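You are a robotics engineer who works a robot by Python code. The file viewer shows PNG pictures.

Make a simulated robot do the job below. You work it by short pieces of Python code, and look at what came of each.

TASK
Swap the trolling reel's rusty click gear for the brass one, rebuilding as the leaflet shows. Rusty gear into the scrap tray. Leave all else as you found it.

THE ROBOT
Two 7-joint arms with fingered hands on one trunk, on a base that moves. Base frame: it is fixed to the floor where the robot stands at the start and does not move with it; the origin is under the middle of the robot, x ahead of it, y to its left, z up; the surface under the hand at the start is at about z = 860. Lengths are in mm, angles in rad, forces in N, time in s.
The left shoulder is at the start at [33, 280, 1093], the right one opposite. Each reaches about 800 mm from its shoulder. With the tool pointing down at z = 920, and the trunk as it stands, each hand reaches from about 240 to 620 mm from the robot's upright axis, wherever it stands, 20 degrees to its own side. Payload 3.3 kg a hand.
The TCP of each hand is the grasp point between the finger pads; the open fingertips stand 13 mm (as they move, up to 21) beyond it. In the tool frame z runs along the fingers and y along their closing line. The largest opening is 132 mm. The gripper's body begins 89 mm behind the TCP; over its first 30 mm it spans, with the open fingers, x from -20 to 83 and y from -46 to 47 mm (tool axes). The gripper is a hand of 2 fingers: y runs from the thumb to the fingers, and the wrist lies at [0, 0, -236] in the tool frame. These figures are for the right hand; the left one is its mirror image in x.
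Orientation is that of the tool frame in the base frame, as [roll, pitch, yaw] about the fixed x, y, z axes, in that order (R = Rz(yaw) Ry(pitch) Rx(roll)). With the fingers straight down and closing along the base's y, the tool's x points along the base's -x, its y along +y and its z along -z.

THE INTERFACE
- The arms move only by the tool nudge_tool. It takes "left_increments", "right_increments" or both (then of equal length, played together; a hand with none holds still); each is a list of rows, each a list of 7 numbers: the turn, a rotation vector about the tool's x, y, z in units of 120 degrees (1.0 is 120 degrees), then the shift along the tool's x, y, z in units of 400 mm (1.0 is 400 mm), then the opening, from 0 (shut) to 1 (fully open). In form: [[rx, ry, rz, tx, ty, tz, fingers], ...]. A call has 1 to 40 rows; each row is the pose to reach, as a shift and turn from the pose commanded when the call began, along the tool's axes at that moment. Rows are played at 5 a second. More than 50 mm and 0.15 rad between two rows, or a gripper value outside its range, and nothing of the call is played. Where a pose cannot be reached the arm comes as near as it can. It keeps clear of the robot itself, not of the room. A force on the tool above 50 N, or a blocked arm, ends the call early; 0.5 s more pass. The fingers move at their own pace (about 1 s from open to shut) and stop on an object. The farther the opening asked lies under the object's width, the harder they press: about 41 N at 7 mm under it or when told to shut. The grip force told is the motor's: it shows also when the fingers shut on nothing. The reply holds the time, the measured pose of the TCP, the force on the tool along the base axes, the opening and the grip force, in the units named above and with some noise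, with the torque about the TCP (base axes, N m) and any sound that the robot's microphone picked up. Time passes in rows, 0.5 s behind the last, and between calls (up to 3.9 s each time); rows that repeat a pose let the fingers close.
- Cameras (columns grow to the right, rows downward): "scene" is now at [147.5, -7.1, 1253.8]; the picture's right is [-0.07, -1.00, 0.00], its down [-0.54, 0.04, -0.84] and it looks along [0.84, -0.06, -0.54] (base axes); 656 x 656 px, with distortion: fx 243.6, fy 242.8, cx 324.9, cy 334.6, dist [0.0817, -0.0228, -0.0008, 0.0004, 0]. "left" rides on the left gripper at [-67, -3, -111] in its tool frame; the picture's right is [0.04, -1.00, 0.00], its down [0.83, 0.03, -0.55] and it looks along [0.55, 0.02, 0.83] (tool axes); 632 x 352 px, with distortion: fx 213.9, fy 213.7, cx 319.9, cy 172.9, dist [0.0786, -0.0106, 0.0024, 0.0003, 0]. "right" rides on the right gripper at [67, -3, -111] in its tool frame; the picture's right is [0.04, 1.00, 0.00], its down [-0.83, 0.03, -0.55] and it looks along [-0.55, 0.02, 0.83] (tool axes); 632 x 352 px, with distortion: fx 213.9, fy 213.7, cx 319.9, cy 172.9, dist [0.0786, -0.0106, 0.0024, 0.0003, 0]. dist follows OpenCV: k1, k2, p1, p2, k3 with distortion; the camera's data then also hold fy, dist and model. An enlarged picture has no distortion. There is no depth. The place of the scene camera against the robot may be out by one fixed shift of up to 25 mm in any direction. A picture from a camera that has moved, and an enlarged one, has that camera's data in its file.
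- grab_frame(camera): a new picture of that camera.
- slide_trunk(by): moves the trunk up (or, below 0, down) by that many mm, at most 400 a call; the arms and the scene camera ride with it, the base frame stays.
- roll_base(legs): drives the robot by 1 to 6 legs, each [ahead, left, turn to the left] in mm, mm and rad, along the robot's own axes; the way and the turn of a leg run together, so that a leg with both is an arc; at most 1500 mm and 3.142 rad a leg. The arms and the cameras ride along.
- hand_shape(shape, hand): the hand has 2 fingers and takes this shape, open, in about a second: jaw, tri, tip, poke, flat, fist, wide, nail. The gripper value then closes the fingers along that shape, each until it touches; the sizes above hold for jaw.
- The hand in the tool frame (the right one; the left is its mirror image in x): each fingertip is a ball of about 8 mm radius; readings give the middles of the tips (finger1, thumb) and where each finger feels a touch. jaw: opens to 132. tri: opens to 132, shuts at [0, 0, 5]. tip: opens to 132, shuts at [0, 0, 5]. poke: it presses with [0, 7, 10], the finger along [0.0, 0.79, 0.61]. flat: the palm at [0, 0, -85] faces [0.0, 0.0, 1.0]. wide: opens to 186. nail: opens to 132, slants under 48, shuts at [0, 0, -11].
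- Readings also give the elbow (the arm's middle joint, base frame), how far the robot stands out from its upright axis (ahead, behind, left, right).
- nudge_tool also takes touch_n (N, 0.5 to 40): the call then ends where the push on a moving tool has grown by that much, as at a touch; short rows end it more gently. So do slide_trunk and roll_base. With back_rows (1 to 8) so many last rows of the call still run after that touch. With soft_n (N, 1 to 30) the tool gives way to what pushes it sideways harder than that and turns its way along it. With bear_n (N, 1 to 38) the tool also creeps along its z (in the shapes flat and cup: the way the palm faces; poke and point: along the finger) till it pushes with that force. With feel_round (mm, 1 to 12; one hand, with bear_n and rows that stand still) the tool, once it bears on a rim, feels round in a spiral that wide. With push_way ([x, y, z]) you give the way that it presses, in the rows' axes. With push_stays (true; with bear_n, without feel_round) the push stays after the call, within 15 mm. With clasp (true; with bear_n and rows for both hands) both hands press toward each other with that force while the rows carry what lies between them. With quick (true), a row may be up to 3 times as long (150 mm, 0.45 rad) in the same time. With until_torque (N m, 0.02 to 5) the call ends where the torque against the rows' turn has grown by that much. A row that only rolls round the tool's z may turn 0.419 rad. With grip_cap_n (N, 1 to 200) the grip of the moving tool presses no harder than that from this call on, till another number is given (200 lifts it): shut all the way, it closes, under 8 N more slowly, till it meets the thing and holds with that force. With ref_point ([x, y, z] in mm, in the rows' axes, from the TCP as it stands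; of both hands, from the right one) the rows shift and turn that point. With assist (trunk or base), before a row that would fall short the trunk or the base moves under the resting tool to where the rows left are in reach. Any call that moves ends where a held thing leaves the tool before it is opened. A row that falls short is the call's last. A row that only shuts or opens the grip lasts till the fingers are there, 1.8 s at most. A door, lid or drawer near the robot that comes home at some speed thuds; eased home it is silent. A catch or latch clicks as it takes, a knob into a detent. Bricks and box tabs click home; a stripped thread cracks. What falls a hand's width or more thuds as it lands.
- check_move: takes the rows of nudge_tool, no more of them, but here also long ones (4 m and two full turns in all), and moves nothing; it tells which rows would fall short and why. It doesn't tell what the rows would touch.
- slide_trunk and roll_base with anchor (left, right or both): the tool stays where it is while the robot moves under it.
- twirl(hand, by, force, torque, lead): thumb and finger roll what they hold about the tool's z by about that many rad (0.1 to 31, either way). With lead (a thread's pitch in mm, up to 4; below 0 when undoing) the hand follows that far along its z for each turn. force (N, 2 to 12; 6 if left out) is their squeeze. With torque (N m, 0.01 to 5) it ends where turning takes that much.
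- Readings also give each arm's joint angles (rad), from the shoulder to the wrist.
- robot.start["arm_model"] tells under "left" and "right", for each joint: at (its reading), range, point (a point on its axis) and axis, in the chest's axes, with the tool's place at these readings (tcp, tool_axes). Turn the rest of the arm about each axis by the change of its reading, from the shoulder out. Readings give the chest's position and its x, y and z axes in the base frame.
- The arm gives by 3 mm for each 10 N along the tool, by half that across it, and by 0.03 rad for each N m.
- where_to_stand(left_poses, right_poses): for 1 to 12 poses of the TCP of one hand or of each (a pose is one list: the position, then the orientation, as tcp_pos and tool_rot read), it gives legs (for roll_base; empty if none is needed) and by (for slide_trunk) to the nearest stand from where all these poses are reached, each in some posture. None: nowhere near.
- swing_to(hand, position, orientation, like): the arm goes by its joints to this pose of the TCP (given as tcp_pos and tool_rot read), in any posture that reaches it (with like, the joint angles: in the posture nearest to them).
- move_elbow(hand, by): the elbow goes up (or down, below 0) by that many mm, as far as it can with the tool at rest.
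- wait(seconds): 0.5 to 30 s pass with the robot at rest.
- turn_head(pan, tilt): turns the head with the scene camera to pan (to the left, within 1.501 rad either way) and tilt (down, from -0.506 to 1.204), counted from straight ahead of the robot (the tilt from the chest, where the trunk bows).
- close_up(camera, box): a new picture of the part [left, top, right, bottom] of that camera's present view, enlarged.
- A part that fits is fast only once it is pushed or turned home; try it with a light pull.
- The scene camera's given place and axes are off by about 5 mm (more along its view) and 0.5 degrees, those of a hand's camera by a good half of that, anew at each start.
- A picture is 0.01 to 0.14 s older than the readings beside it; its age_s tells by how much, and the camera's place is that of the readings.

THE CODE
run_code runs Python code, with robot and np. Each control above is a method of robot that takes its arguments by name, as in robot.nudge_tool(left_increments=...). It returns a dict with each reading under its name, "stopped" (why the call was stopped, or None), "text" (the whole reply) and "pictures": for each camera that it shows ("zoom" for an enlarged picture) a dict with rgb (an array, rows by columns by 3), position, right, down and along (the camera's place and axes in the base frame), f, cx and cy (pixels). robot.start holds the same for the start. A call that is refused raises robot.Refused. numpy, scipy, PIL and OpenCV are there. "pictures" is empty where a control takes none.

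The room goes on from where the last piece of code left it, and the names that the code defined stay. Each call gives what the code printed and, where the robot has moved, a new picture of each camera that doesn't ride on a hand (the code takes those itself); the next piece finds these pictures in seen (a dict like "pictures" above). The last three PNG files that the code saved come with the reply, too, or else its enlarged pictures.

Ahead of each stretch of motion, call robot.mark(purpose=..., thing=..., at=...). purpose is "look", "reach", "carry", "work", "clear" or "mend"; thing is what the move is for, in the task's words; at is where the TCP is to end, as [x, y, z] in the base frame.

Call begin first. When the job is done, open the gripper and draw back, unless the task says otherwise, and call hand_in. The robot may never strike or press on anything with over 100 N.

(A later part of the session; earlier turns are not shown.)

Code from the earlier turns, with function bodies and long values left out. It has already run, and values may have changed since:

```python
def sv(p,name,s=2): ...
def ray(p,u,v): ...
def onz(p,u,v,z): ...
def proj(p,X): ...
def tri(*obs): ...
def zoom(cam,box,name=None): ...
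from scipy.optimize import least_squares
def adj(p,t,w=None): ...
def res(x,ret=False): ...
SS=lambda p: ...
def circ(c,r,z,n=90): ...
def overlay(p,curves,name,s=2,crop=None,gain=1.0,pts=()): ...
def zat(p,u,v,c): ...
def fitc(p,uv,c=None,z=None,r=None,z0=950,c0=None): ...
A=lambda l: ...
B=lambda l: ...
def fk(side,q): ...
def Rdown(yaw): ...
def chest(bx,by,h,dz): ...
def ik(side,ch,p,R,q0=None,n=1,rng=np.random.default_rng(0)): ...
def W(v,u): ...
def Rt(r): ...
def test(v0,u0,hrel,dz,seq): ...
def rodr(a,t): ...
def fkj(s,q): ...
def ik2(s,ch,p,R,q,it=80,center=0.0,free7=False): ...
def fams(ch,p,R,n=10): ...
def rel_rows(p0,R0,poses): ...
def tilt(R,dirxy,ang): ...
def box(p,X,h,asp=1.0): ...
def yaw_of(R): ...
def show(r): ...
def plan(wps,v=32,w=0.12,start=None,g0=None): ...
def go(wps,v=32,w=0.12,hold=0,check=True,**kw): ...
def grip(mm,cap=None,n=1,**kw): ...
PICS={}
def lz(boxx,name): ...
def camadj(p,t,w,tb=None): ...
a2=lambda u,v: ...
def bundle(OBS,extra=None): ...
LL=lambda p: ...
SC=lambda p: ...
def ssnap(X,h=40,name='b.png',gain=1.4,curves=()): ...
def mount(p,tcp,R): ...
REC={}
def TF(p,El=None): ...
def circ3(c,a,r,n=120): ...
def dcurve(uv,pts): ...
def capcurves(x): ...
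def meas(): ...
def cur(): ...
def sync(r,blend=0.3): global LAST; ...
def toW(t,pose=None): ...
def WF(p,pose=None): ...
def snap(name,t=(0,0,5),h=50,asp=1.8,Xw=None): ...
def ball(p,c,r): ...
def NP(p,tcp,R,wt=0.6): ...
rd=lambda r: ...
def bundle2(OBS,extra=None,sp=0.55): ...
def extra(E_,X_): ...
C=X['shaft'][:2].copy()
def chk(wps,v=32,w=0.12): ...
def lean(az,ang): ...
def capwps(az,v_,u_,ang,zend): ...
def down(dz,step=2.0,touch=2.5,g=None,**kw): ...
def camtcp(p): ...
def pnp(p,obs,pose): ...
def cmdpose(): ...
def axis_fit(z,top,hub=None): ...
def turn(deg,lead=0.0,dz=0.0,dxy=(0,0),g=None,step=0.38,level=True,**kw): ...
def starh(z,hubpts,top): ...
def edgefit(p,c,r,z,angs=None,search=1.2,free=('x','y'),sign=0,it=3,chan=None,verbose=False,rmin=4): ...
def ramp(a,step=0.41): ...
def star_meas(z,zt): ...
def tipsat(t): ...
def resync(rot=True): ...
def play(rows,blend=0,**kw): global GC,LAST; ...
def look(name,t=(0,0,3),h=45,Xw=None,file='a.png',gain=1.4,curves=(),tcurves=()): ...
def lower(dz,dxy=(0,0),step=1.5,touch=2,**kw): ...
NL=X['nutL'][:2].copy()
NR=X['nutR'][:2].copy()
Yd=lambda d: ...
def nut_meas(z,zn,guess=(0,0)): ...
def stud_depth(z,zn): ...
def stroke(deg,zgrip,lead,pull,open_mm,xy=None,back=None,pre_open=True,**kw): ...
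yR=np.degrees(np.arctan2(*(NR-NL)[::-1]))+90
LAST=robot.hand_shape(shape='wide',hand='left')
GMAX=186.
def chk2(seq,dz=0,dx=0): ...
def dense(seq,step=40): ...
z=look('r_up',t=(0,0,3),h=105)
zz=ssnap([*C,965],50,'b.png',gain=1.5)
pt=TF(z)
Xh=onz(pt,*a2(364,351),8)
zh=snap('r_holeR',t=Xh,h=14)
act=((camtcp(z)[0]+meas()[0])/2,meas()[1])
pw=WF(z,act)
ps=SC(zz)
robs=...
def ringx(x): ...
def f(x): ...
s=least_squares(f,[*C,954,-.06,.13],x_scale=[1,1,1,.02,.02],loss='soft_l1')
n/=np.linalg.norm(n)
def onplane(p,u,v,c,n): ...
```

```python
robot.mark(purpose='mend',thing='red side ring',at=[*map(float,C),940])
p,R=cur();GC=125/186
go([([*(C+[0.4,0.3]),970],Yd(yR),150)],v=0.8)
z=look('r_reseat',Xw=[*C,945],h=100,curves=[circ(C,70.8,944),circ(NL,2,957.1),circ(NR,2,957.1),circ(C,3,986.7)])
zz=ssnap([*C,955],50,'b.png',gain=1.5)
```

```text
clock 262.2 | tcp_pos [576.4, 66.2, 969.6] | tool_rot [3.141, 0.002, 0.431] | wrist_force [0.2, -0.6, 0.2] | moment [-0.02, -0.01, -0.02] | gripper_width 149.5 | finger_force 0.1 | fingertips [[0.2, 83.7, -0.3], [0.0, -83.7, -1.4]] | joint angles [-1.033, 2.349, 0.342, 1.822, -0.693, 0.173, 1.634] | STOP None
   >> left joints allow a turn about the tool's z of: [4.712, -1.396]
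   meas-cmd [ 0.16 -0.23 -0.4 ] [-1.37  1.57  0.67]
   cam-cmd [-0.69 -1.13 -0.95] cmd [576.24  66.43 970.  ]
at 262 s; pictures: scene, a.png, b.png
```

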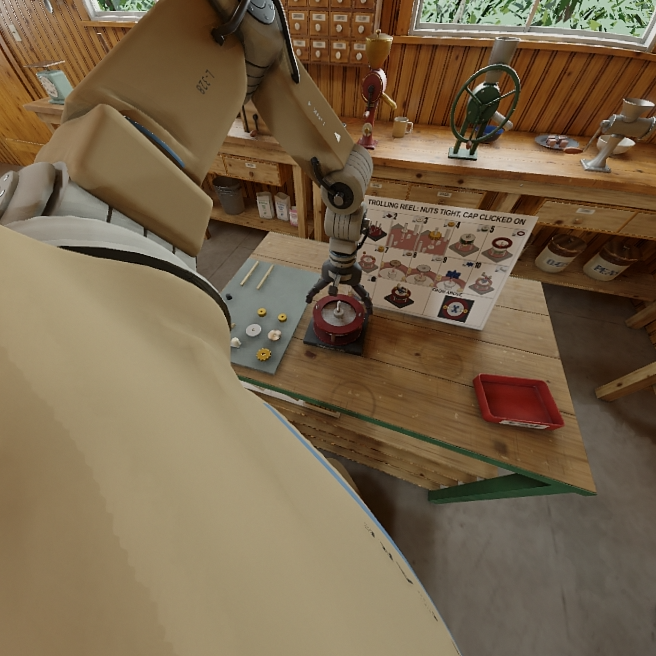

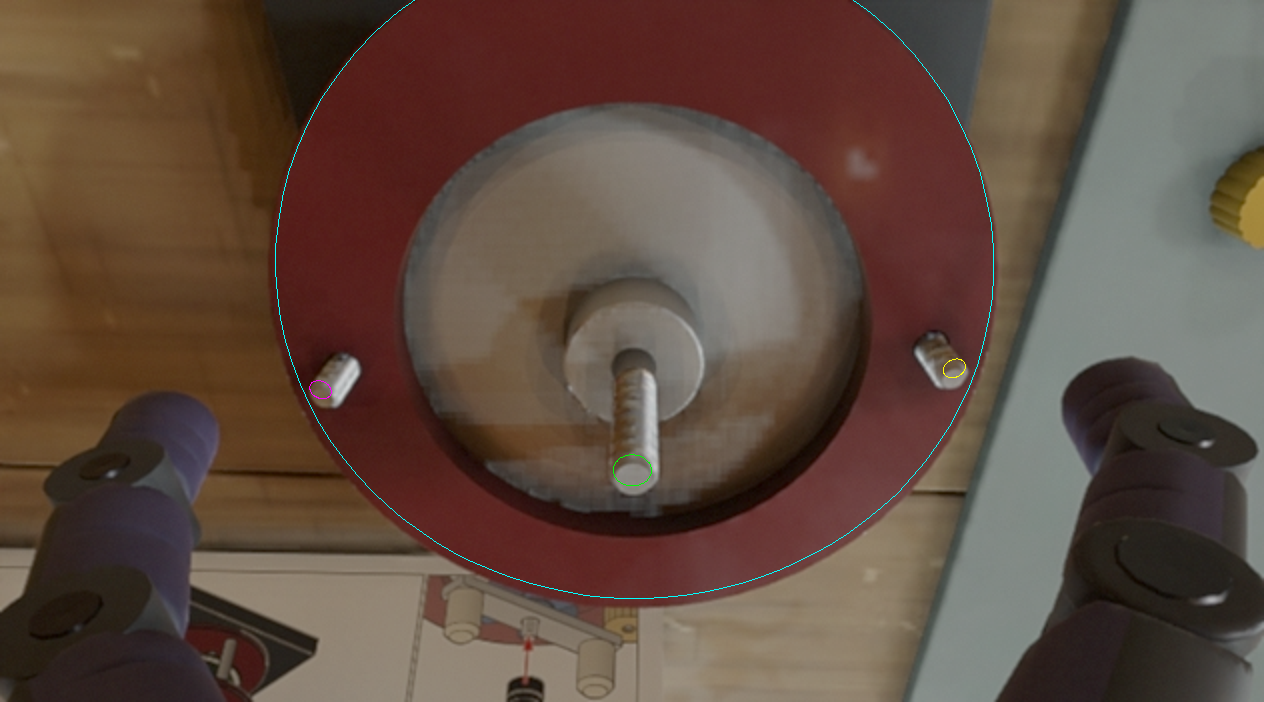

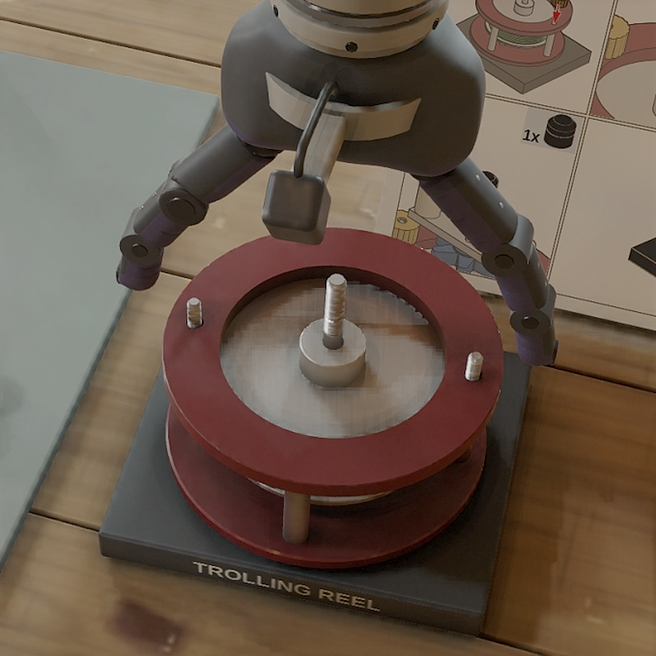

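```python
def onx(p,u,v,x):
    o,d=ray(p,u,v);return o+d*(x-o[0])/d[0]
for w_ in (-10,-11.5):
    print('half width',w_)
    for k,uvs,tips in [('cap_up',[(336,394),(855,399)],[[3,2.7],[-9,3.6]]),('w1_hover',[(1235,460)],[[-35.4,5.2]]),('h_grip',[(64,404),(1191,371)],[[54.6,5.4],[-58.1,5.2]]),('r_grip',[(172,393),(1121,365)],[[77.6,2.2],[-78.8,2.2]]),('r_reseat',[(105,467),(1186,431)],[[83.7,-.3],[-83.7,-1.4]])]:
        for uv,t in zip(uvs,tips):
            q=onx(TF(PICS[k]),*a2(*uv),w_);d=np.array(t)-q[1:]
            print(k,q[1:],'len',round(np.linalg.norm(d),1),'outward deg',round(np.degrees(np.arctan2(d[0]*np.sign(t[0]),d[1]))))
pt=TF(z)
print(fitc(pt,A([(269,265),(997,260),(340,470),(450,565),(630,606),(820,560),(930,455),(330,75),(930,60)]),z=25.2))
print(onz(pt,*a2(321,391),12.4),onz(pt,*a2(954,373),12.4),onz(pt,*a2(632,474),-17.2))
```

```text
half width -10
cap_up [ 20.15 -13.89] len 23.9 outward deg -46
cap_up [-19.72 -17.09] len 23.3 outward deg -27
w1_hover [-40.73 -18.53] len 24.3 outward deg -13
h_grip [ 59.77 -18.97] len 24.9 outward deg -12
h_grip [-57.64 -19.58] len 24.8 outward deg 1
r_grip [ 71.1 -21.9] len 25.0 outward deg 15
r_grip [-72.53 -22.47] len 25.5 outward deg 14
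r_reseat [ 75.28 -25.23] len 26.3 outward deg 19
r_reseat [-77.33 -24.69] len 24.1 outward deg 15
half width -11.5
cap_up [ 19.56 -16.37] len 25.3 outward deg -41
cap_up [-19.33 -19.5 ] len 25.3 outward deg -24
w1_hover [-39.81 -20.91] len 26.5 outward deg -10
h_grip [ 58.19 -21.33] len 27.0 outward deg -8
h_grip [-56.31 -21.93] len 27.2 outward deg 4
r_grip [ 69.24 -24.19] len 27.7 outward deg 18
r_grip [-70.82 -24.75] len 28.1 outward deg 16
r_reseat [ 73.31 -27.43] len 29.1 outward deg 21
r_reseat [-75.5  -26.91] len 26.8 outward deg 18
(array([0.52, 0.74]), 25.2, 72.0, 0.77)
[-0.39 59.78 12.4 ] [  0.32 -60.    12.4 ] [ -0.09   0.11 -17.2 ]
at 262 s; pictures: none, as the robot has not moved
```

```python
go([([*(C+[0.4,0.5]),937.8],Yd(yR),153)],v=8)
r=grip(0,cap=30)
r=play([[0,0,0,0,0,0,0]]*3)
REC['ring']=cur()
z=look('r_grip2',t=(0,0,0),h=105)
pt=TF(z)
```

```text
clock 263.8 | tcp_pos [577.2, 66.5, 938.2] | tool_rot [3.141, 0.002, 0.431] | wrist_force [0.3, -0.1, 0.2] | moment [-0.03, -0.03, -0.02] | gripper_width 155.0 | finger_force 0.0 | fingertips [[-0.3, 83.6, -0.3], [0.3, -85.5, -1.6]] | joint angles [-1.15, 2.361, 0.356, 1.763, -0.63, 0.136, 1.623] | STOP None
   >> left joints allow a turn about the tool's z of: [4.712, -1.396]
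   meas-cmd [ 0.96 -0.13  0.4 ] [-1.37  1.57  0.67]
  clock 265.1 | tcp_pos [577.8, 66.7, 939.3] | tool_rot [3.139, 0.001, 0.431] | wrist_force [0.8, -0.1, 2.8] | moment [0.06, 0.01, -0.01] | gripper_width 143.7 | finger_force 30.0 | fingertips [[0.0, 78.5, 2.6], [-0.6, -77.2, 2.6]] | joint angles [-1.147, 2.361, 0.356, 1.765, -0.632, 0.134, 1.623] | STOP None
   >> left_mean force: [0.29, -0.07, 1.05] / left_touch: [[-0.2, 73.5, -5.4], [-0.1, -71.4, -5.5]] / left joints allow a turn about the tool's z of: [4.712, -1.396]
   meas-cmd [1.56 0.07 1.5 ] [-2.77 -0.17  0.67]
  clock 265.9 | tcp_pos [577.8, 66.8, 939.6] | tool_rot [-3.141, 0.001, 0.431] | wrist_force [1.0, 0.3, 3.6] | moment [0.13, 0.06, 0.0] | gripper_width 138.9 | finger_force 29.9 | fingertips [[0.0, 78.5, 2.6], [-0.5, -76.7, 3.6]] | joint angles [-1.148, 2.365, 0.356, 1.765, -0.635, 0.138, 1.627] | STOP None
   >> left_mean force: [1.09, 0.02, 3.86] / left_touch: [[-0.3, 72.6, -5.5], [-0.3, -71.1, -5.2]] / left joints allow a turn about the tool's z of: [4.712, -1.396]
   meas-cmd [1.56 0.17 1.8 ] [0.12 1.16 0.67]
   cam-cmd [-0.63  0.1   0.  ] cmd [576.24  66.63 937.8 ]
at 266 s; pictures: scene, a.png
```

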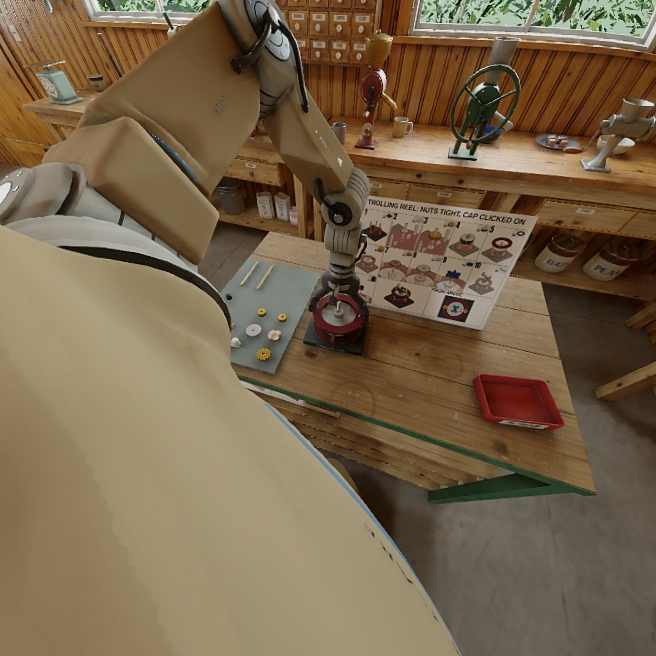

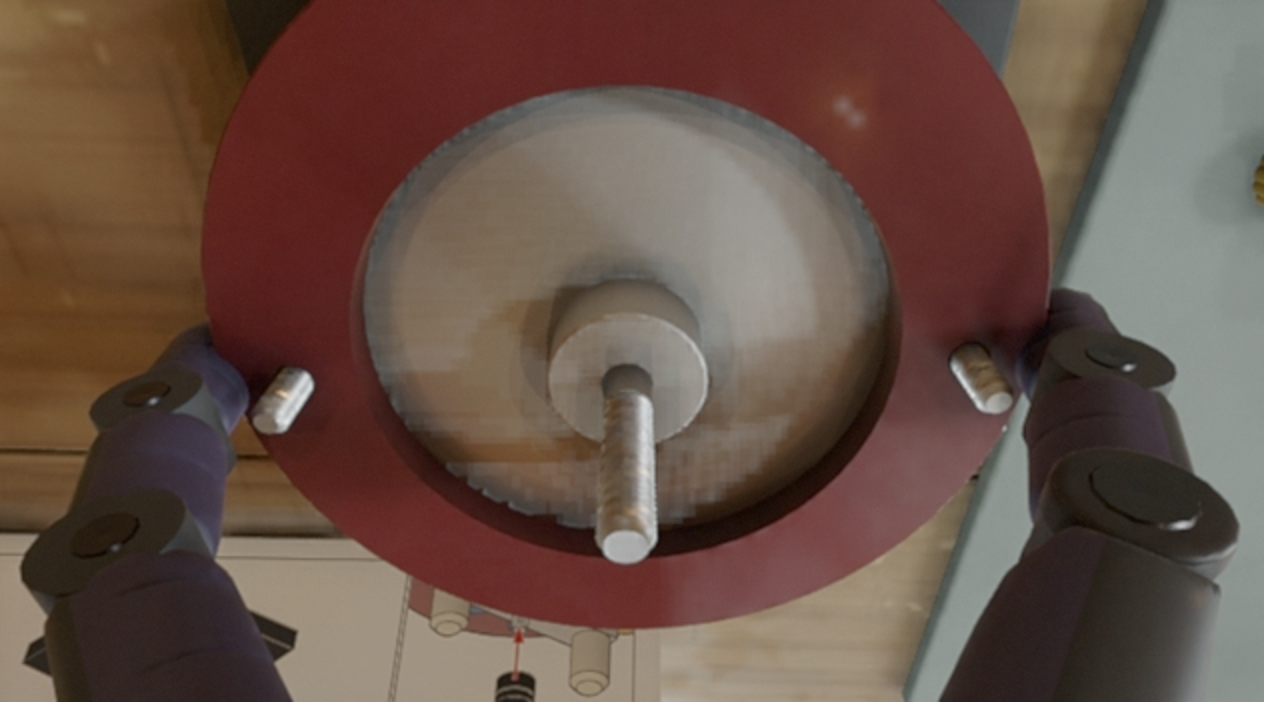

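```python
robot.mark(purpose='carry',thing='red side ring',at=[*map(float,W(690,187.3)),882])
r=down(-12,step=2,touch=12)
z=look('r_up2',t=(0,0,0),h=105)
```

```text
clock 267.5 | tcp_pos [576.9, 66.3, 948.3] | tool_rot [3.139, 0.002, 0.429] | wrist_force [-0.1, 0.1, -2.0] | moment [-0.03, 0.0, -0.03] | gripper_width 138.9 | finger_force 30.0 | fingertips [[0.0, 78.5, 2.6], [-0.3, -77.5, 2.7]] | joint angles [-1.108, 2.358, 0.353, 1.787, -0.654, 0.147, 1.628] | STOP None
   >> left_touch: [[0.0, 72.4, -4.4], [0.9, -72.2, -3.3]] / left joints allow a turn about the tool's z of: [4.712, -1.396]
   meas-cmd [ 0.66 -0.33 -1.5 ] [-3.19  0.74 -1.33]
   cam-cmd [ 0.61 -1.41 -2.03] cmd [576.24  66.63 949.8 ]
at 268 s; pictures: scene, a.png
```

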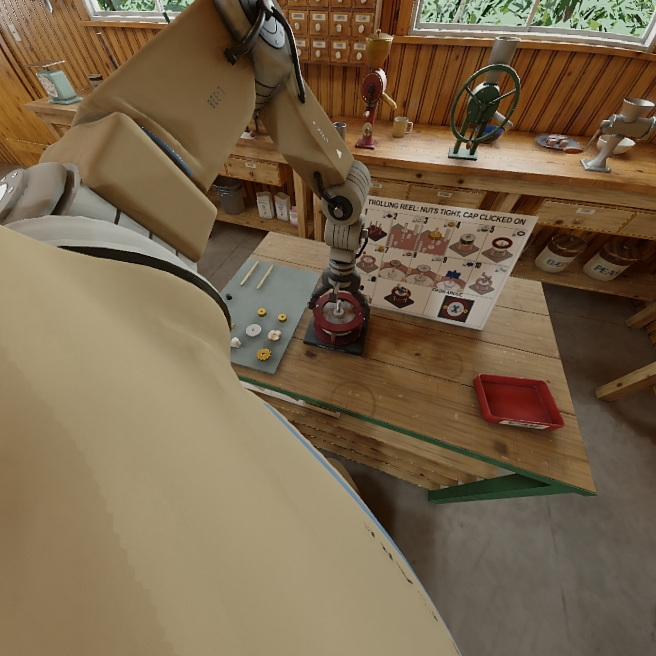

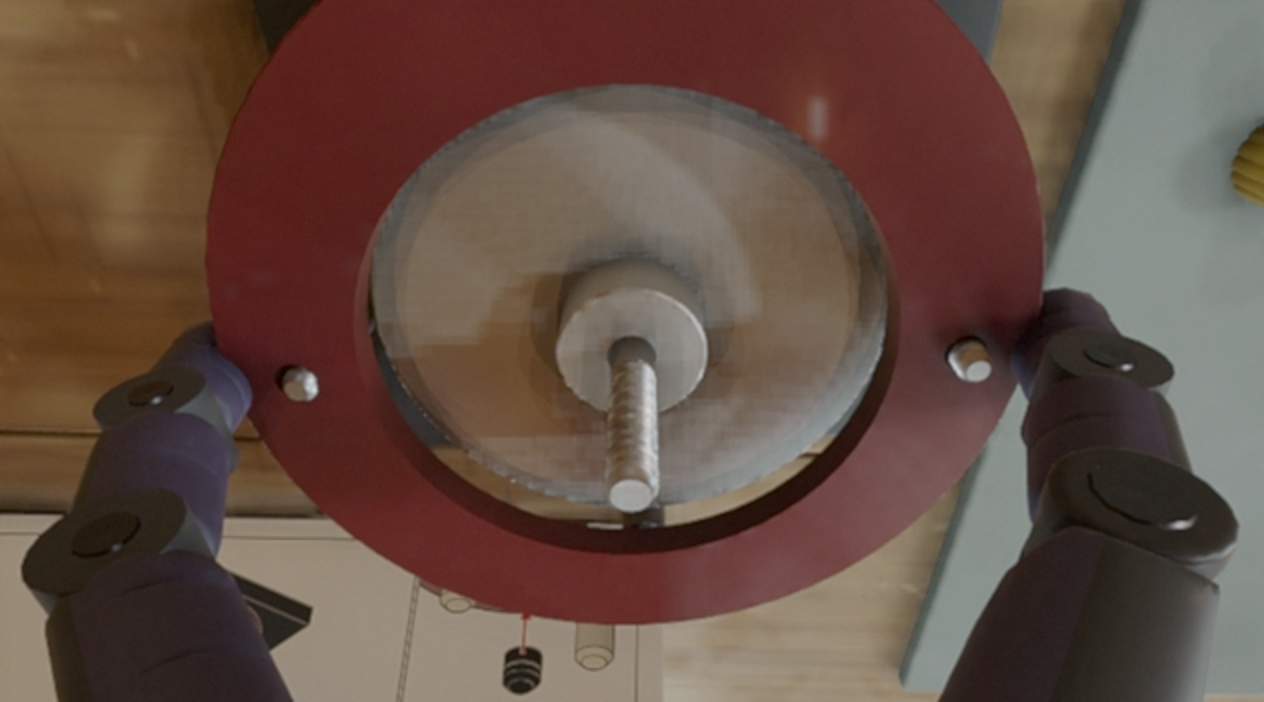

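```python
def tz(r):
    t=r.get('left_touch');return [q[2] for q in t if isinstance(q,(list,tuple))] if t else None
print(tz(LAST),LAST.get('left_touch'))
p,R=cur()
r=go([(p+[0,0,16],None,0,0),(p+[0,0,52],None,0)],v=[4,10],check=False)
t_=tz(r);print(t_)
z=look('r_up3',t=(0,0,0),h=105)
if t_ and len(t_)==2 and max(t_)<-2.0 and not r['stopped']:
    r=go([([*W(600,30),1003],Yd(23),0,60),([*W(684,187.3),1003],Yd(22),0)],v=24)
    z=look('r_rail',t=(0,0,20),h=120,file='b.png')
```

```text
[-4.4, -3.3] [[0.0, 72.4, -4.4], [0.9, -72.2, -3.3]]
  clock 269.2 | tcp_pos [576.1, 60.6, 967.2] | tool_rot [3.126, 0.004, 0.44] | wrist_force [-0.5, 2.5, -3.7] | moment [0.04, 0.02, -0.01] | gripper_width 25.4 | finger_force 30.4 | fingertips [[-0.7, 3.0, -3.7], [0.3, -14.4, -0.1]] | joint angles [-1.045, 2.347, 0.356, 1.824, -0.684, 0.162, 1.649] | STOP stopped in row 7 (left hand): the held thing left the tool; the commanded pose is now the measured one
   >> left_touch: [[1.3, -2.2, -3.0], [0.6, -8.7, 0.4]] / left joints allow a turn about the tool's z of: [4.712, -1.396] / stopped in row 7 (left hand): the held thing left the tool; the commanded pose is now the measured one
   resync [578.12  58.73 968.36] moved [  1.89  -7.9  -33.44] [-14.18  -9.04   8.97]
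   meas-cmd [-2.02  1.87 -1.16] [-1.68  6.09  0.68]
[-3.0, 0.4]
   cam-cmd [-0.33  1.19 -2.6 ] cmd [578.12  58.73 968.36]
at 269 s; pictures: scene, a.png
```

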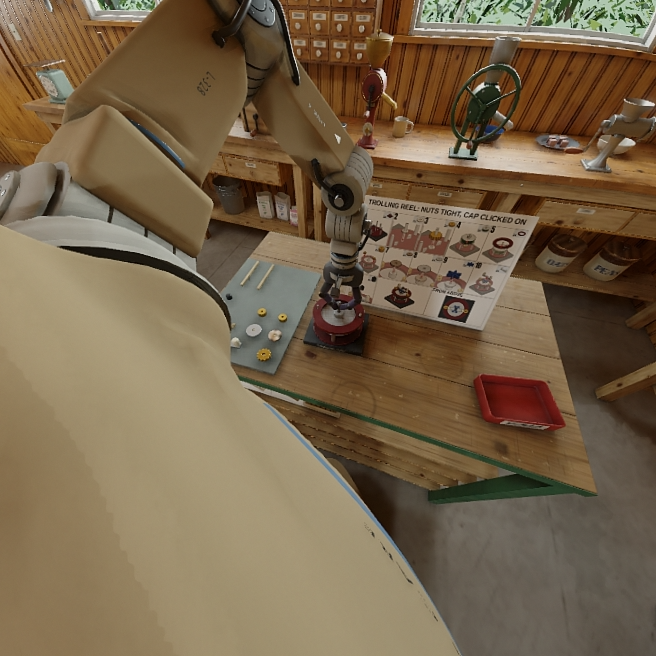

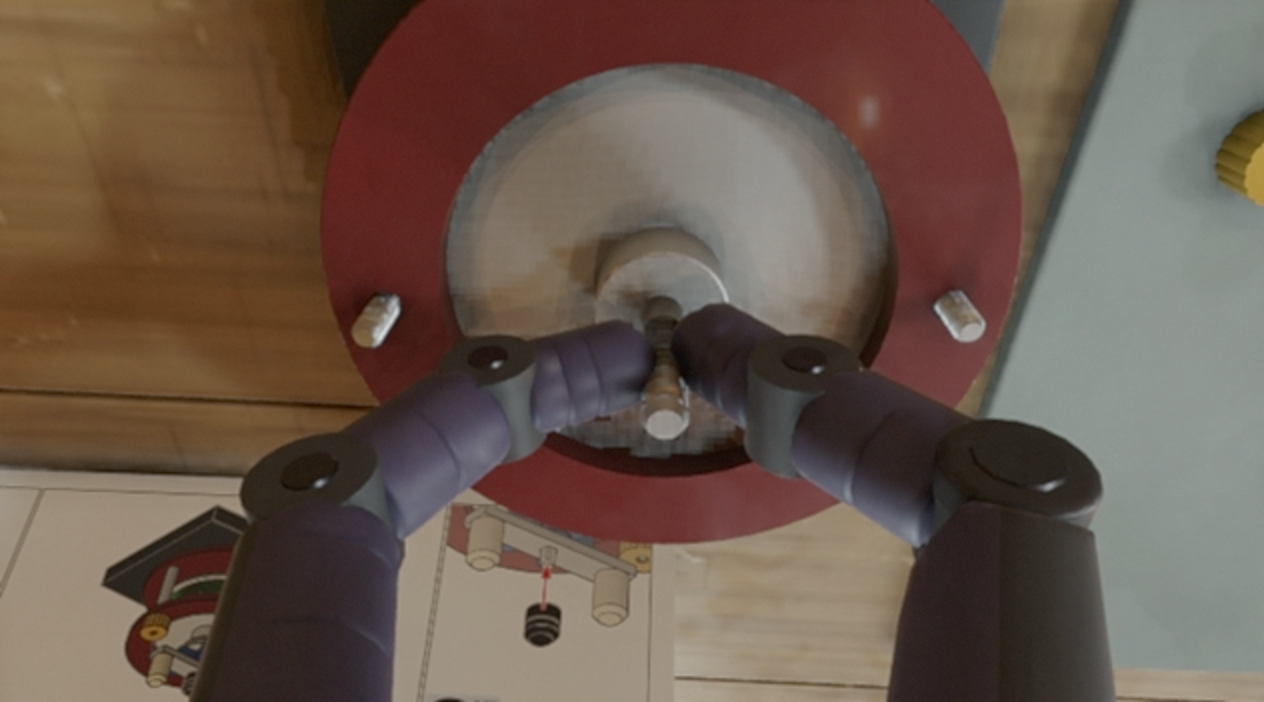

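```python
import inspect
print(cur())
print(LAST['text'])
```

```text
(array([578.12,  58.73, 968.36]), array([[ 0.91,  0.43,  0.01],
       [ 0.43, -0.9 , -0.01],
       [ 0.  ,  0.02, -1.  ]]))
clock: 269.2
left_tcp_pos: [576.1, 60.6, 967.2]
left_tool_rot: [3.126, 0.004, 0.44]
left_wrist_force: [-0.5, 2.5, -3.7]
left_moment: [0.04, 0.02, -0.01]
left_gripper_width: 25.4
left_finger_force: 30.4
left_shape: wide
left_fingertips: [[-0.7, 3.0, -3.7], [0.3, -14.4, -0.1]]
left_touch: [[1.3, -2.2, -3.0], [0.6, -8.7, 0.4]]
left_joint angles: [-1.045, 2.347, 0.356, 1.824, -0.684, 0.162, 1.649]
left_elbow: [464.5, 162.3, 1420.9]
right_tcp_pos: [421.3, -482.9, 1274.3]
right_tool_rot: [-3.138, -0.002, 2.815]
right_wrist_force: [0.8, -0.2, 0.3]
right_moment: [0.01, 0.01, 0.0]
right_gripper_width: 132.2
right_finger_force: 0.1
right_shape: jaw
right_fingertips: [[0.7, 74.2, 4.8], [0.3, -74.0, 5.0]]
right_joint angles: [2.421, 0.129, -1.97, 1.433, -1.471, 0.86, 1.173]
right_elbow: [220.8, -571.6, 1553.7]
left joints allow a turn about the tool's z of: [4.712, -1.396]
trunk travel left (down, up): [-620.0, 141.0]
robot x, y, heading: [102.1, -226.6, -0.332]
stands out: [432.0, 310.0, 560.0, 356.0]
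chest position: [109.8, -224.8, 1338.0]
chest axes: [[0.9467, -0.3219, -0.007], [0.3219, 0.9468, -0.0024], [0.0074, 0.0001, 1.0]]
head pan, tilt: [1.0, 0.949]
stopped in row 7 (left hand): the held thing left the tool; the commanded pose is now the measured one
at 269 s; pictures: none, as the robot has not moved
```

```python
z=ssnap(np.r_[C,935],h=120,name='b.png')
from PIL import Image
r=robot.grab_frame(camera='left'); 
Image.fromarray(r['pictures']['left']['rgb']).resize((1264,704)).save('a.png')
r=robot.grab_frame(camera='scene'); 
Image.fromarray(r['pictures']['scene']['rgb']).resize((1312,1312)).save('c.png')
print(robot.start['text'][:3000] if 'text' in robot.start else robot.start.keys())
```

```text
clock: 0.0
left_tcp_pos: [346.4, 219.3, 1082.6]
left_tool_rot: [3.14, -0.002, 3.141]
left_wrist_force: [0.9, -0.4, 0.1]
left_moment: [0.0, -0.04, 0.0]
left_gripper_width: 132.0
left_finger_force: 0.0
left_shape: jaw
left_fingertips: [[-0.1, 73.9, 4.9], [0.1, -74.5, 5.2]]
left_joint angles: [2.768, 0.319, -2.119, 1.66, -1.461, 1.031, -2.058]
left_elbow: [168.4, 349.9, 1343.4]
right_tcp_pos: [382.9, -142.0, 1028.3]
right_tool_rot: [-3.14, -0.002, 3.14]
right_wrist_force: [0.2, 0.3, 0.9]
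right_moment: [-0.01, -0.01, -0.03]
right_gripper_width: 132.2
right_finger_force: 0.0
right_shape: jaw
right_fingertips: [[0.7, 74.2, 4.8], [0.3, -74.0, 5.0]]
right_joint angles: [2.492, 0.161, -1.93, 1.51, -1.461, 0.85, 1.239]
right_elbow: [232.1, -300.0, 1306.1]
trunk travel left (down, up): [-375.0, 386.0]
robot x, y, heading: [-1.4, -0.6, -0.001]
stands out: [437.0, 280.0, 419.0, 366.0]
chest position: [16.6, 0.2, 1092.1]
chest axes: [[0.9978, 0.0, -0.067], [0.0, 1.0, -0.0003], [0.067, 0.0003, 0.9978]]
head pan, tilt: [-0.066, 0.571]
at 269 s; pictures: b.png, a.png, c.png
```

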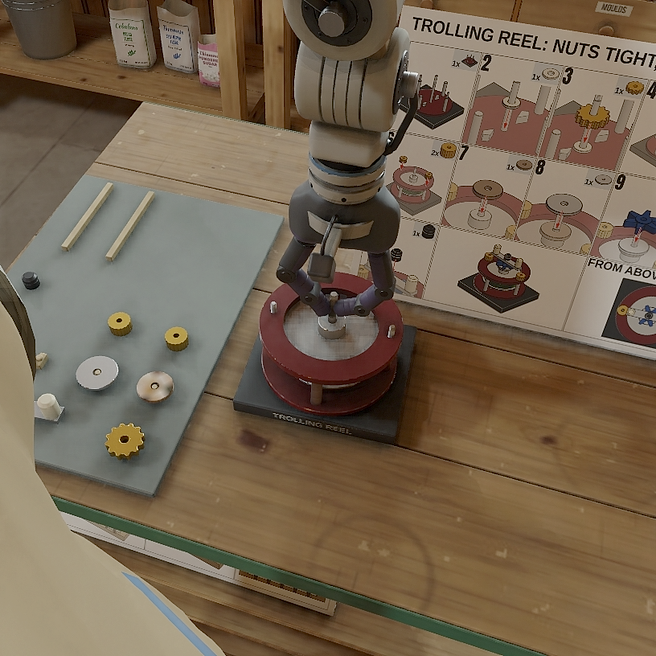

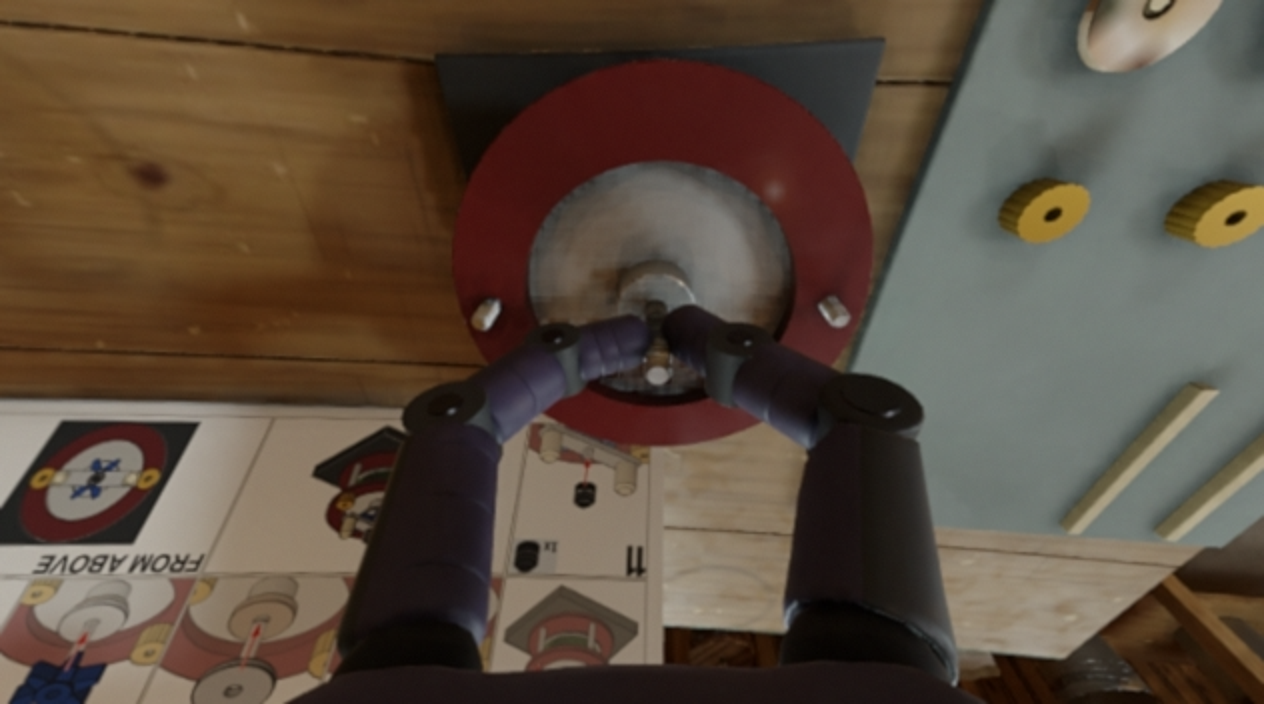

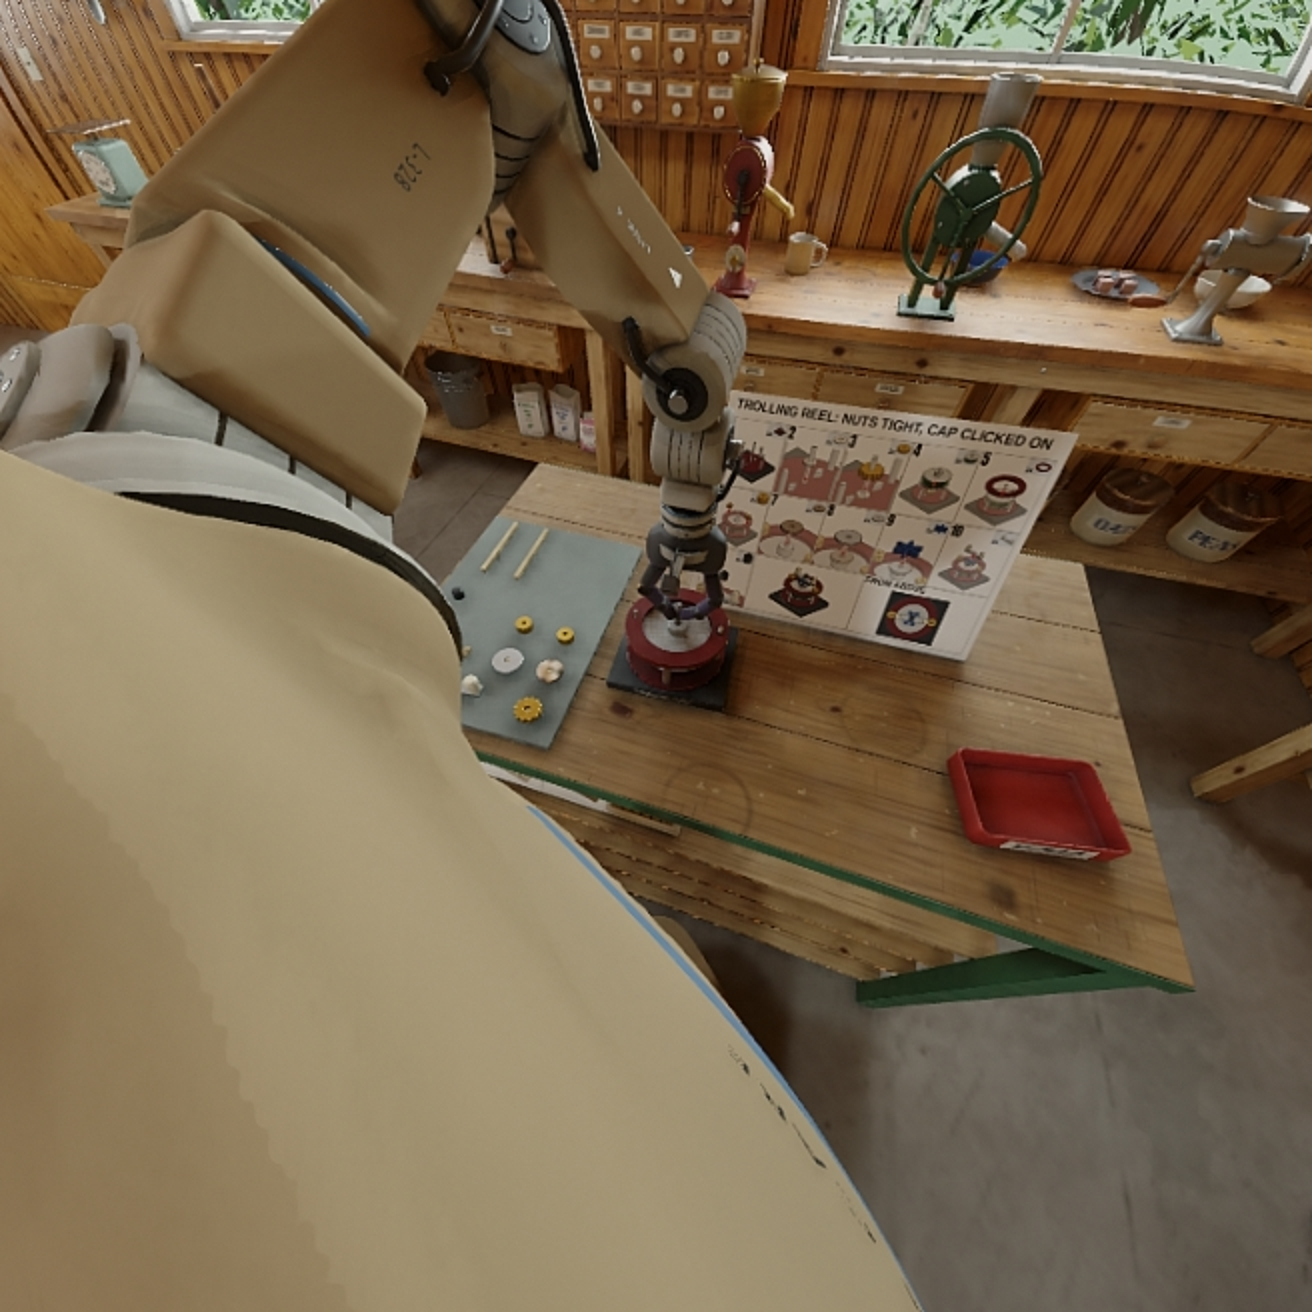

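```python
yR=24.66
RR0=Yd(yR)
robot.mark(purpose='mend',thing='let go of the shaft after the ring slipped',at=[float(C[0]),float(C[1]),976.0])
p,R=cur()
poses=[(p,R,50/GMAX),(p+[-0.5,1.5,1.5],R,60/GMAX),(np.r_[(C+p[:2])/2,973],RR0,80/GMAX),(np.r_[C,977],RR0,95/GMAX)]
r=play(rel_rows(p,R,poses))
LAST=robot.hand_shape(shape='tip',hand='left');GMAX=132;GC=1.0
show(LAST);resync()
print(LAST['left_fingertips'],LAST['left_joint angles'])
```

```text
clock 272.4 | tcp_pos [575.3, 65.8, 975.9] | tool_rot [3.141, 0.003, 0.428] | wrist_force [-0.6, -0.2, 0.4] | moment [0.03, 0.0, 0.0] | gripper_width 92.0 | finger_force 0.1 | fingertips [[0.3, 55.7, 5.2], [0.1, -56.1, 4.8]] | joint angles [-1.012, 2.346, 0.342, 1.829, -0.707, 0.187, 1.632] | STOP None
   >> left joints allow a turn about the tool's z of: [4.712, -1.396]
   meas-cmd [-0.54 -0.33 -1.1 ] [-1.79  2.48 -2.4 ]
  clock 273.3 | tcp_pos [575.3, 65.8, 975.9] | tool_rot [3.141, 0.003, 0.428] | wrist_force [-0.1, 0.1, 0.3] | moment [0.02, 0.02, -0.02] | gripper_width 130.8 | finger_force 0.1 | fingertips [[0.6, 73.4, 4.5], [-0.5, -73.9, 5.2]] | joint angles [-1.012, 2.346, 0.342, 1.829, -0.707, 0.187, 1.632] | STOP None
   resync [575.73  66.09 976.85] moved [-0.11 -0.04 -0.15] [ 0.    0.   -0.17]
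[[0.6, 73.4, 4.5], [-0.5, -73.9, 5.2]] [-1.012, 2.346, 0.342, 1.829, -0.707, 0.187, 1.632]
at 273 s; pictures: scene
```

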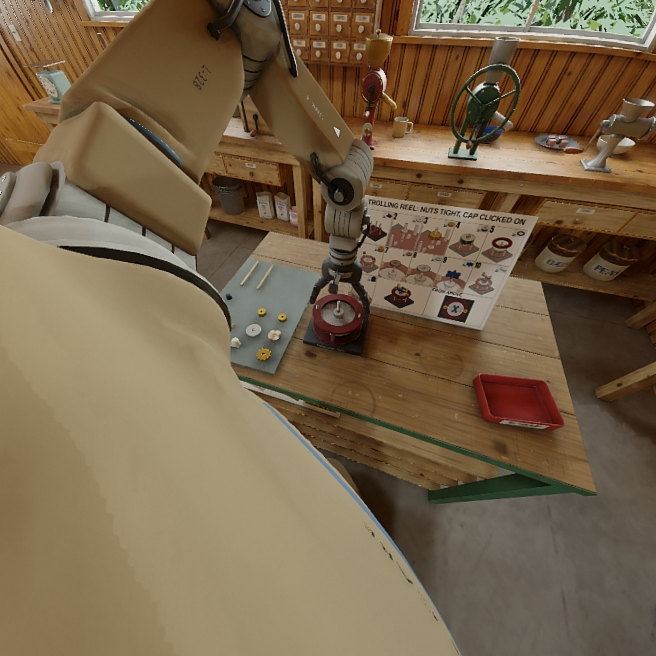

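```python
cs=[circ(C,72,944.5),circ(C,47,944.5),circ(C,14.5,948),circ(C,3,986.7),circ(NL,3,957.1),circ(NR,3,957.1)]
z=look('sp0',Xw=np.r_[C,945],h=75,curves=cs)
ssnap(np.r_[C,925],h=45,name='b.png',gain=2.2)
```

```text
   cam-cmd [-1.08 -1.35 -2.28] cmd [575.73  66.09 976.85]
at 273 s; pictures: a.png, b.png
```

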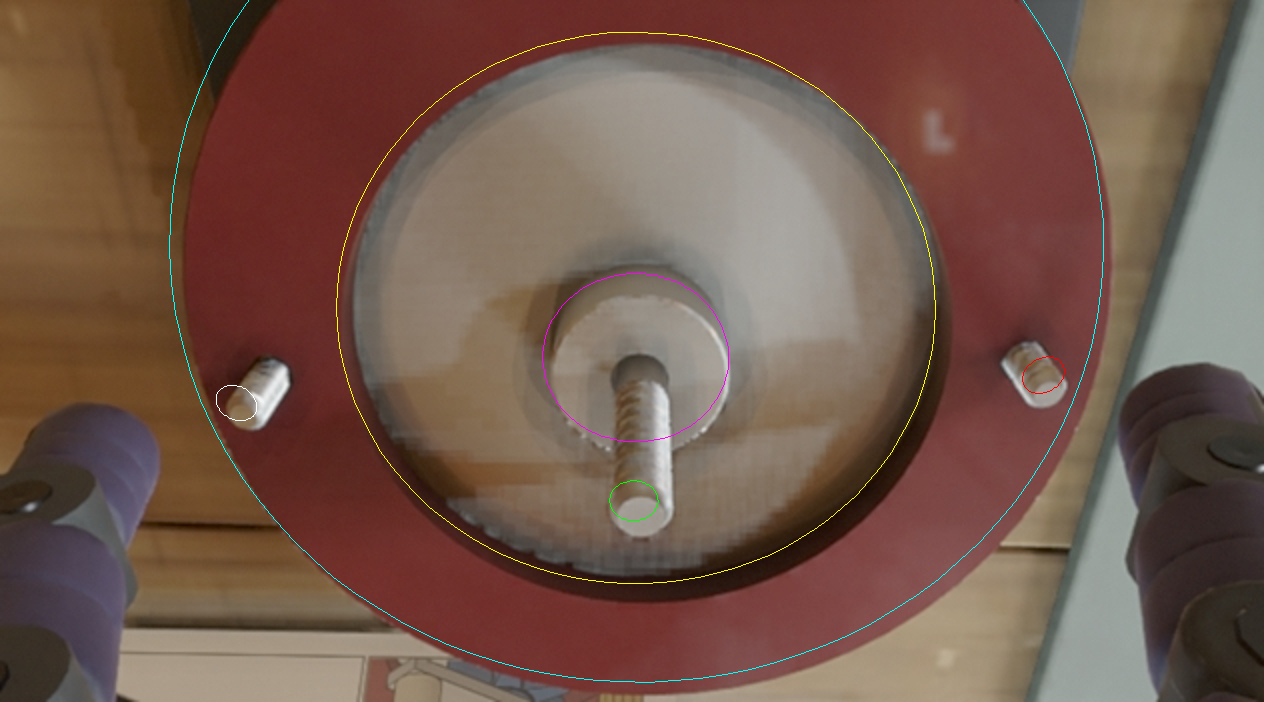

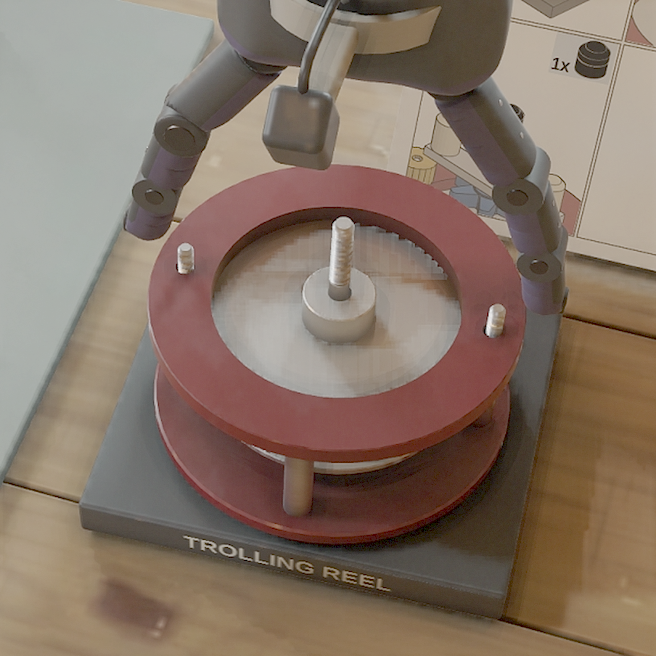

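```python
robot.mark(purpose='reach',thing='spool hub (spool with the red ring on it)',at=[float(C[0]),float(C[1]),948.0])
p,R=cur();q=C+[0.8,0.8]
poses=[(np.r_[q,976.5],RR0,100/132),(np.r_[q,975.5],RR0,70/132),(np.r_[q,973],RR0,48/132),(np.r_[q,967],RR0,40/132),(np.r_[q,960],RR0,38/132),(np.r_[q,955],RR0,38/132),(np.r_[q,953],RR0,38/132)]
r=play(rel_rows(p,R,poses))
z=look('sp1',Xw=np.r_[C,950],h=45,curves=cs)
```

```text
clock 276.4 | tcp_pos [575.5, 67.4, 954.6] | tool_rot [3.141, 0.003, 0.428] | wrist_force [-1.4, 0.5, -0.6] | moment [-0.02, -0.02, 0.04] | gripper_width 38.5 | finger_force 0.0 | fingertips [[-0.3, 26.7, 5.4], [-0.3, -27.8, 4.7]] | joint angles [-1.089, 2.351, 0.349, 1.792, -0.663, 0.159, 1.621] | STOP None
   >> left joints allow a turn about the tool's z of: [4.712, -1.396]
   meas-cmd [-1.14  0.47  1.6 ] [-1.79  2.48 -2.4 ]
   cam-cmd [-1.38 -0.99  0.39] cmd [576.64  66.93 953.  ]
at 276 s; pictures: scene, a.png
```

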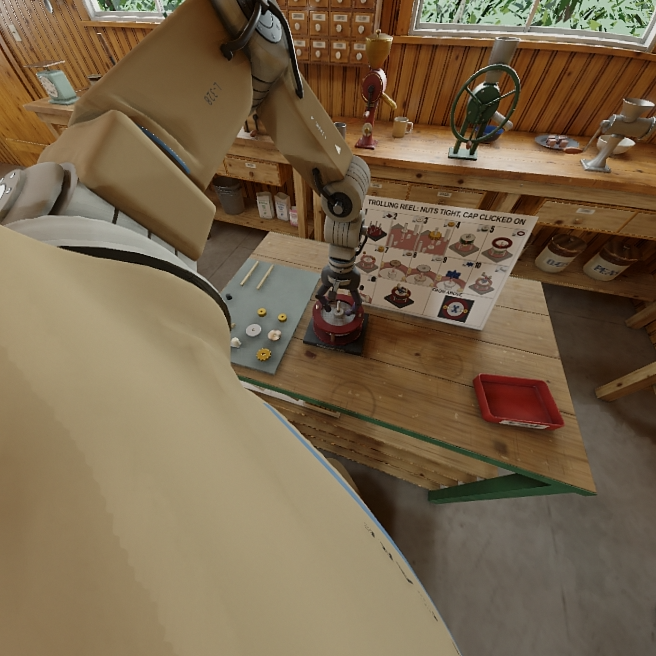

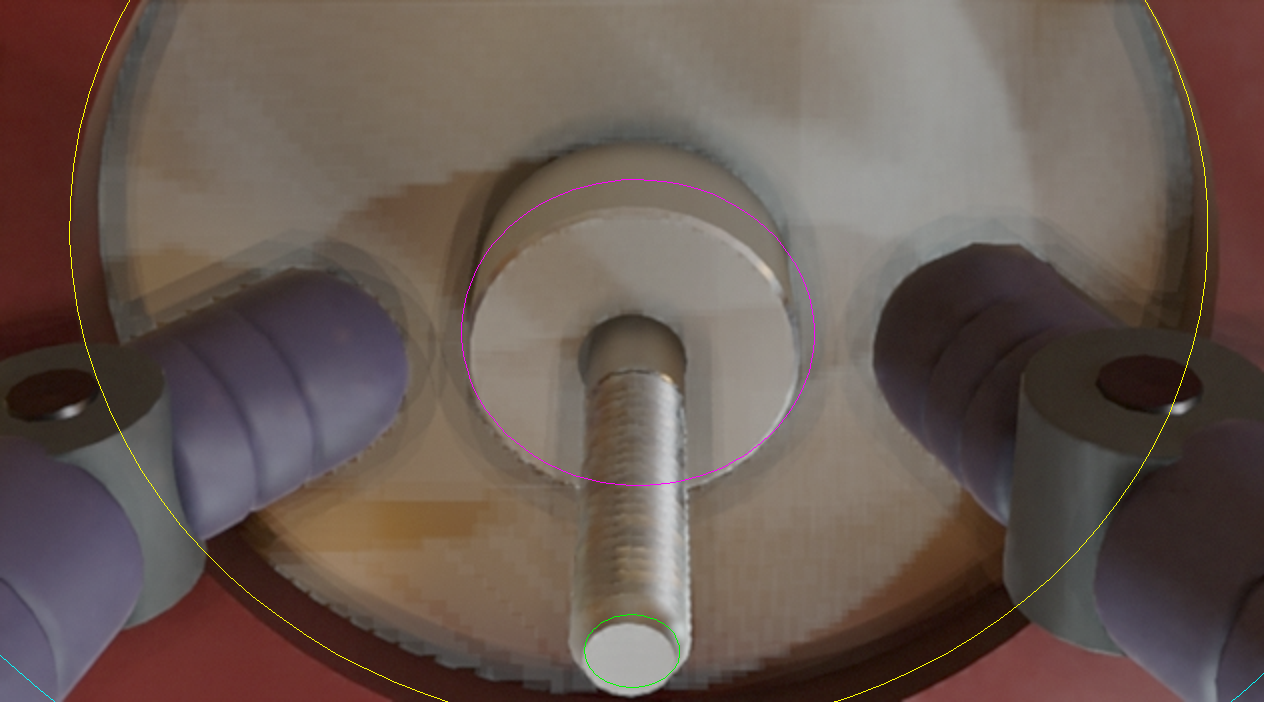

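```python
pt=TF(z)
# shaft top in tool frame
s=edgefit(pt,(1.0,0),3.0,-33.5,search=1.0,free=('x','y'));print('shaft top',s)
s=edgefit(pt,(1.0,0),3.0,-33.5,search=1.0,free=('x','y','z'));print('shaft top',s)
angs=[a for a in range(0,360,4) if not (a<22 or a>338)]
for fr in (('x','y','r'),('x','y','z'),):
    print(fr,edgefit(pt,(1.3,0),13.8,5,angs=angs,search=1.0,free=fr))
print('ring bore',edgefit(pt,(1.0,0),47,9,angs=list(range(110,250,4)),search=2.5,free=('x','y'),chan=(1,-1,0),rmin=1))
p,R=cur();print('C in tool by cam',R.T@(np.r_[C,948]-camtcp(z)[0]),' by meas',R.T@(np.r_[C,948]-meas()[0]))
```

```text
shaft top (array([ -0.18,   0.62,   3.  , -33.5 ]), 0.03, 84)
shaft top (array([  0.41,   0.67,   3.  , -32.81]), 0.022, 86)
('x', 'y', 'r') (array([ 1.05,  0.83, 13.57,  5.  ]), 0.053, 76)
('x', 'y', 'z') (array([ 2.23,  0.9 , 13.8 ,  6.98]), 0.052, 76)
ring bore (array([-0.75, -0.06, 47.  ,  9.  ]), 0.107, 8)
C in tool by cam [0.6  0.07 5.39]  by meas [-0.23  1.29  6.6 ]
at 276 s; pictures: none, as the robot has not moved
```

```python
for zz in (5,6,6.6):
    print(zz,'bore',edgefit(pt,(0.8,0.7),4.5,zz,angs=list(range(100,261,5)),search=1.0,free=('x','y'),rmin=2), 'near top edge',onz(pt,*a2(636,207),zz),'chamfer low',onz(pt,*a2(636,218),zz))
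for zz in (17,18.3,19):
    print(zz,'foot',onz(pt,*a2(636,142),zz))
overlay(pt,[circ((0.5,0.7),14.0,6.4),circ((0.5,0.7),4.5,6.4),circ((0.5,0.7),14,18.3)],'a.png',gain=1.6)
```

```text
5 bore (array([0.85, 0.96, 4.5 , 5.  ]), 0.02, 33) near top edge [-13.17  -0.02   5.  ] chamfer low [-12.22   0.02   5.  ]
6 bore (array([1.4 , 1.01, 4.5 , 6.  ]), 0.032, 33) near top edge [-12.69   0.01   6.  ] chamfer low [-11.73   0.05   6.  ]
6.6 bore (array([1.74, 1.03, 4.5 , 6.6 ]), 0.034, 33) near top edge [-12.4    0.03   6.6 ] chamfer low [-11.44   0.07   6.6 ]
17 foot [-13.41   0.09  17.  ]
18.3 foot [-12.85   0.12  18.3 ]
19 foot [-12.54   0.14  19.  ]
at 276 s; pictures: a.png
```

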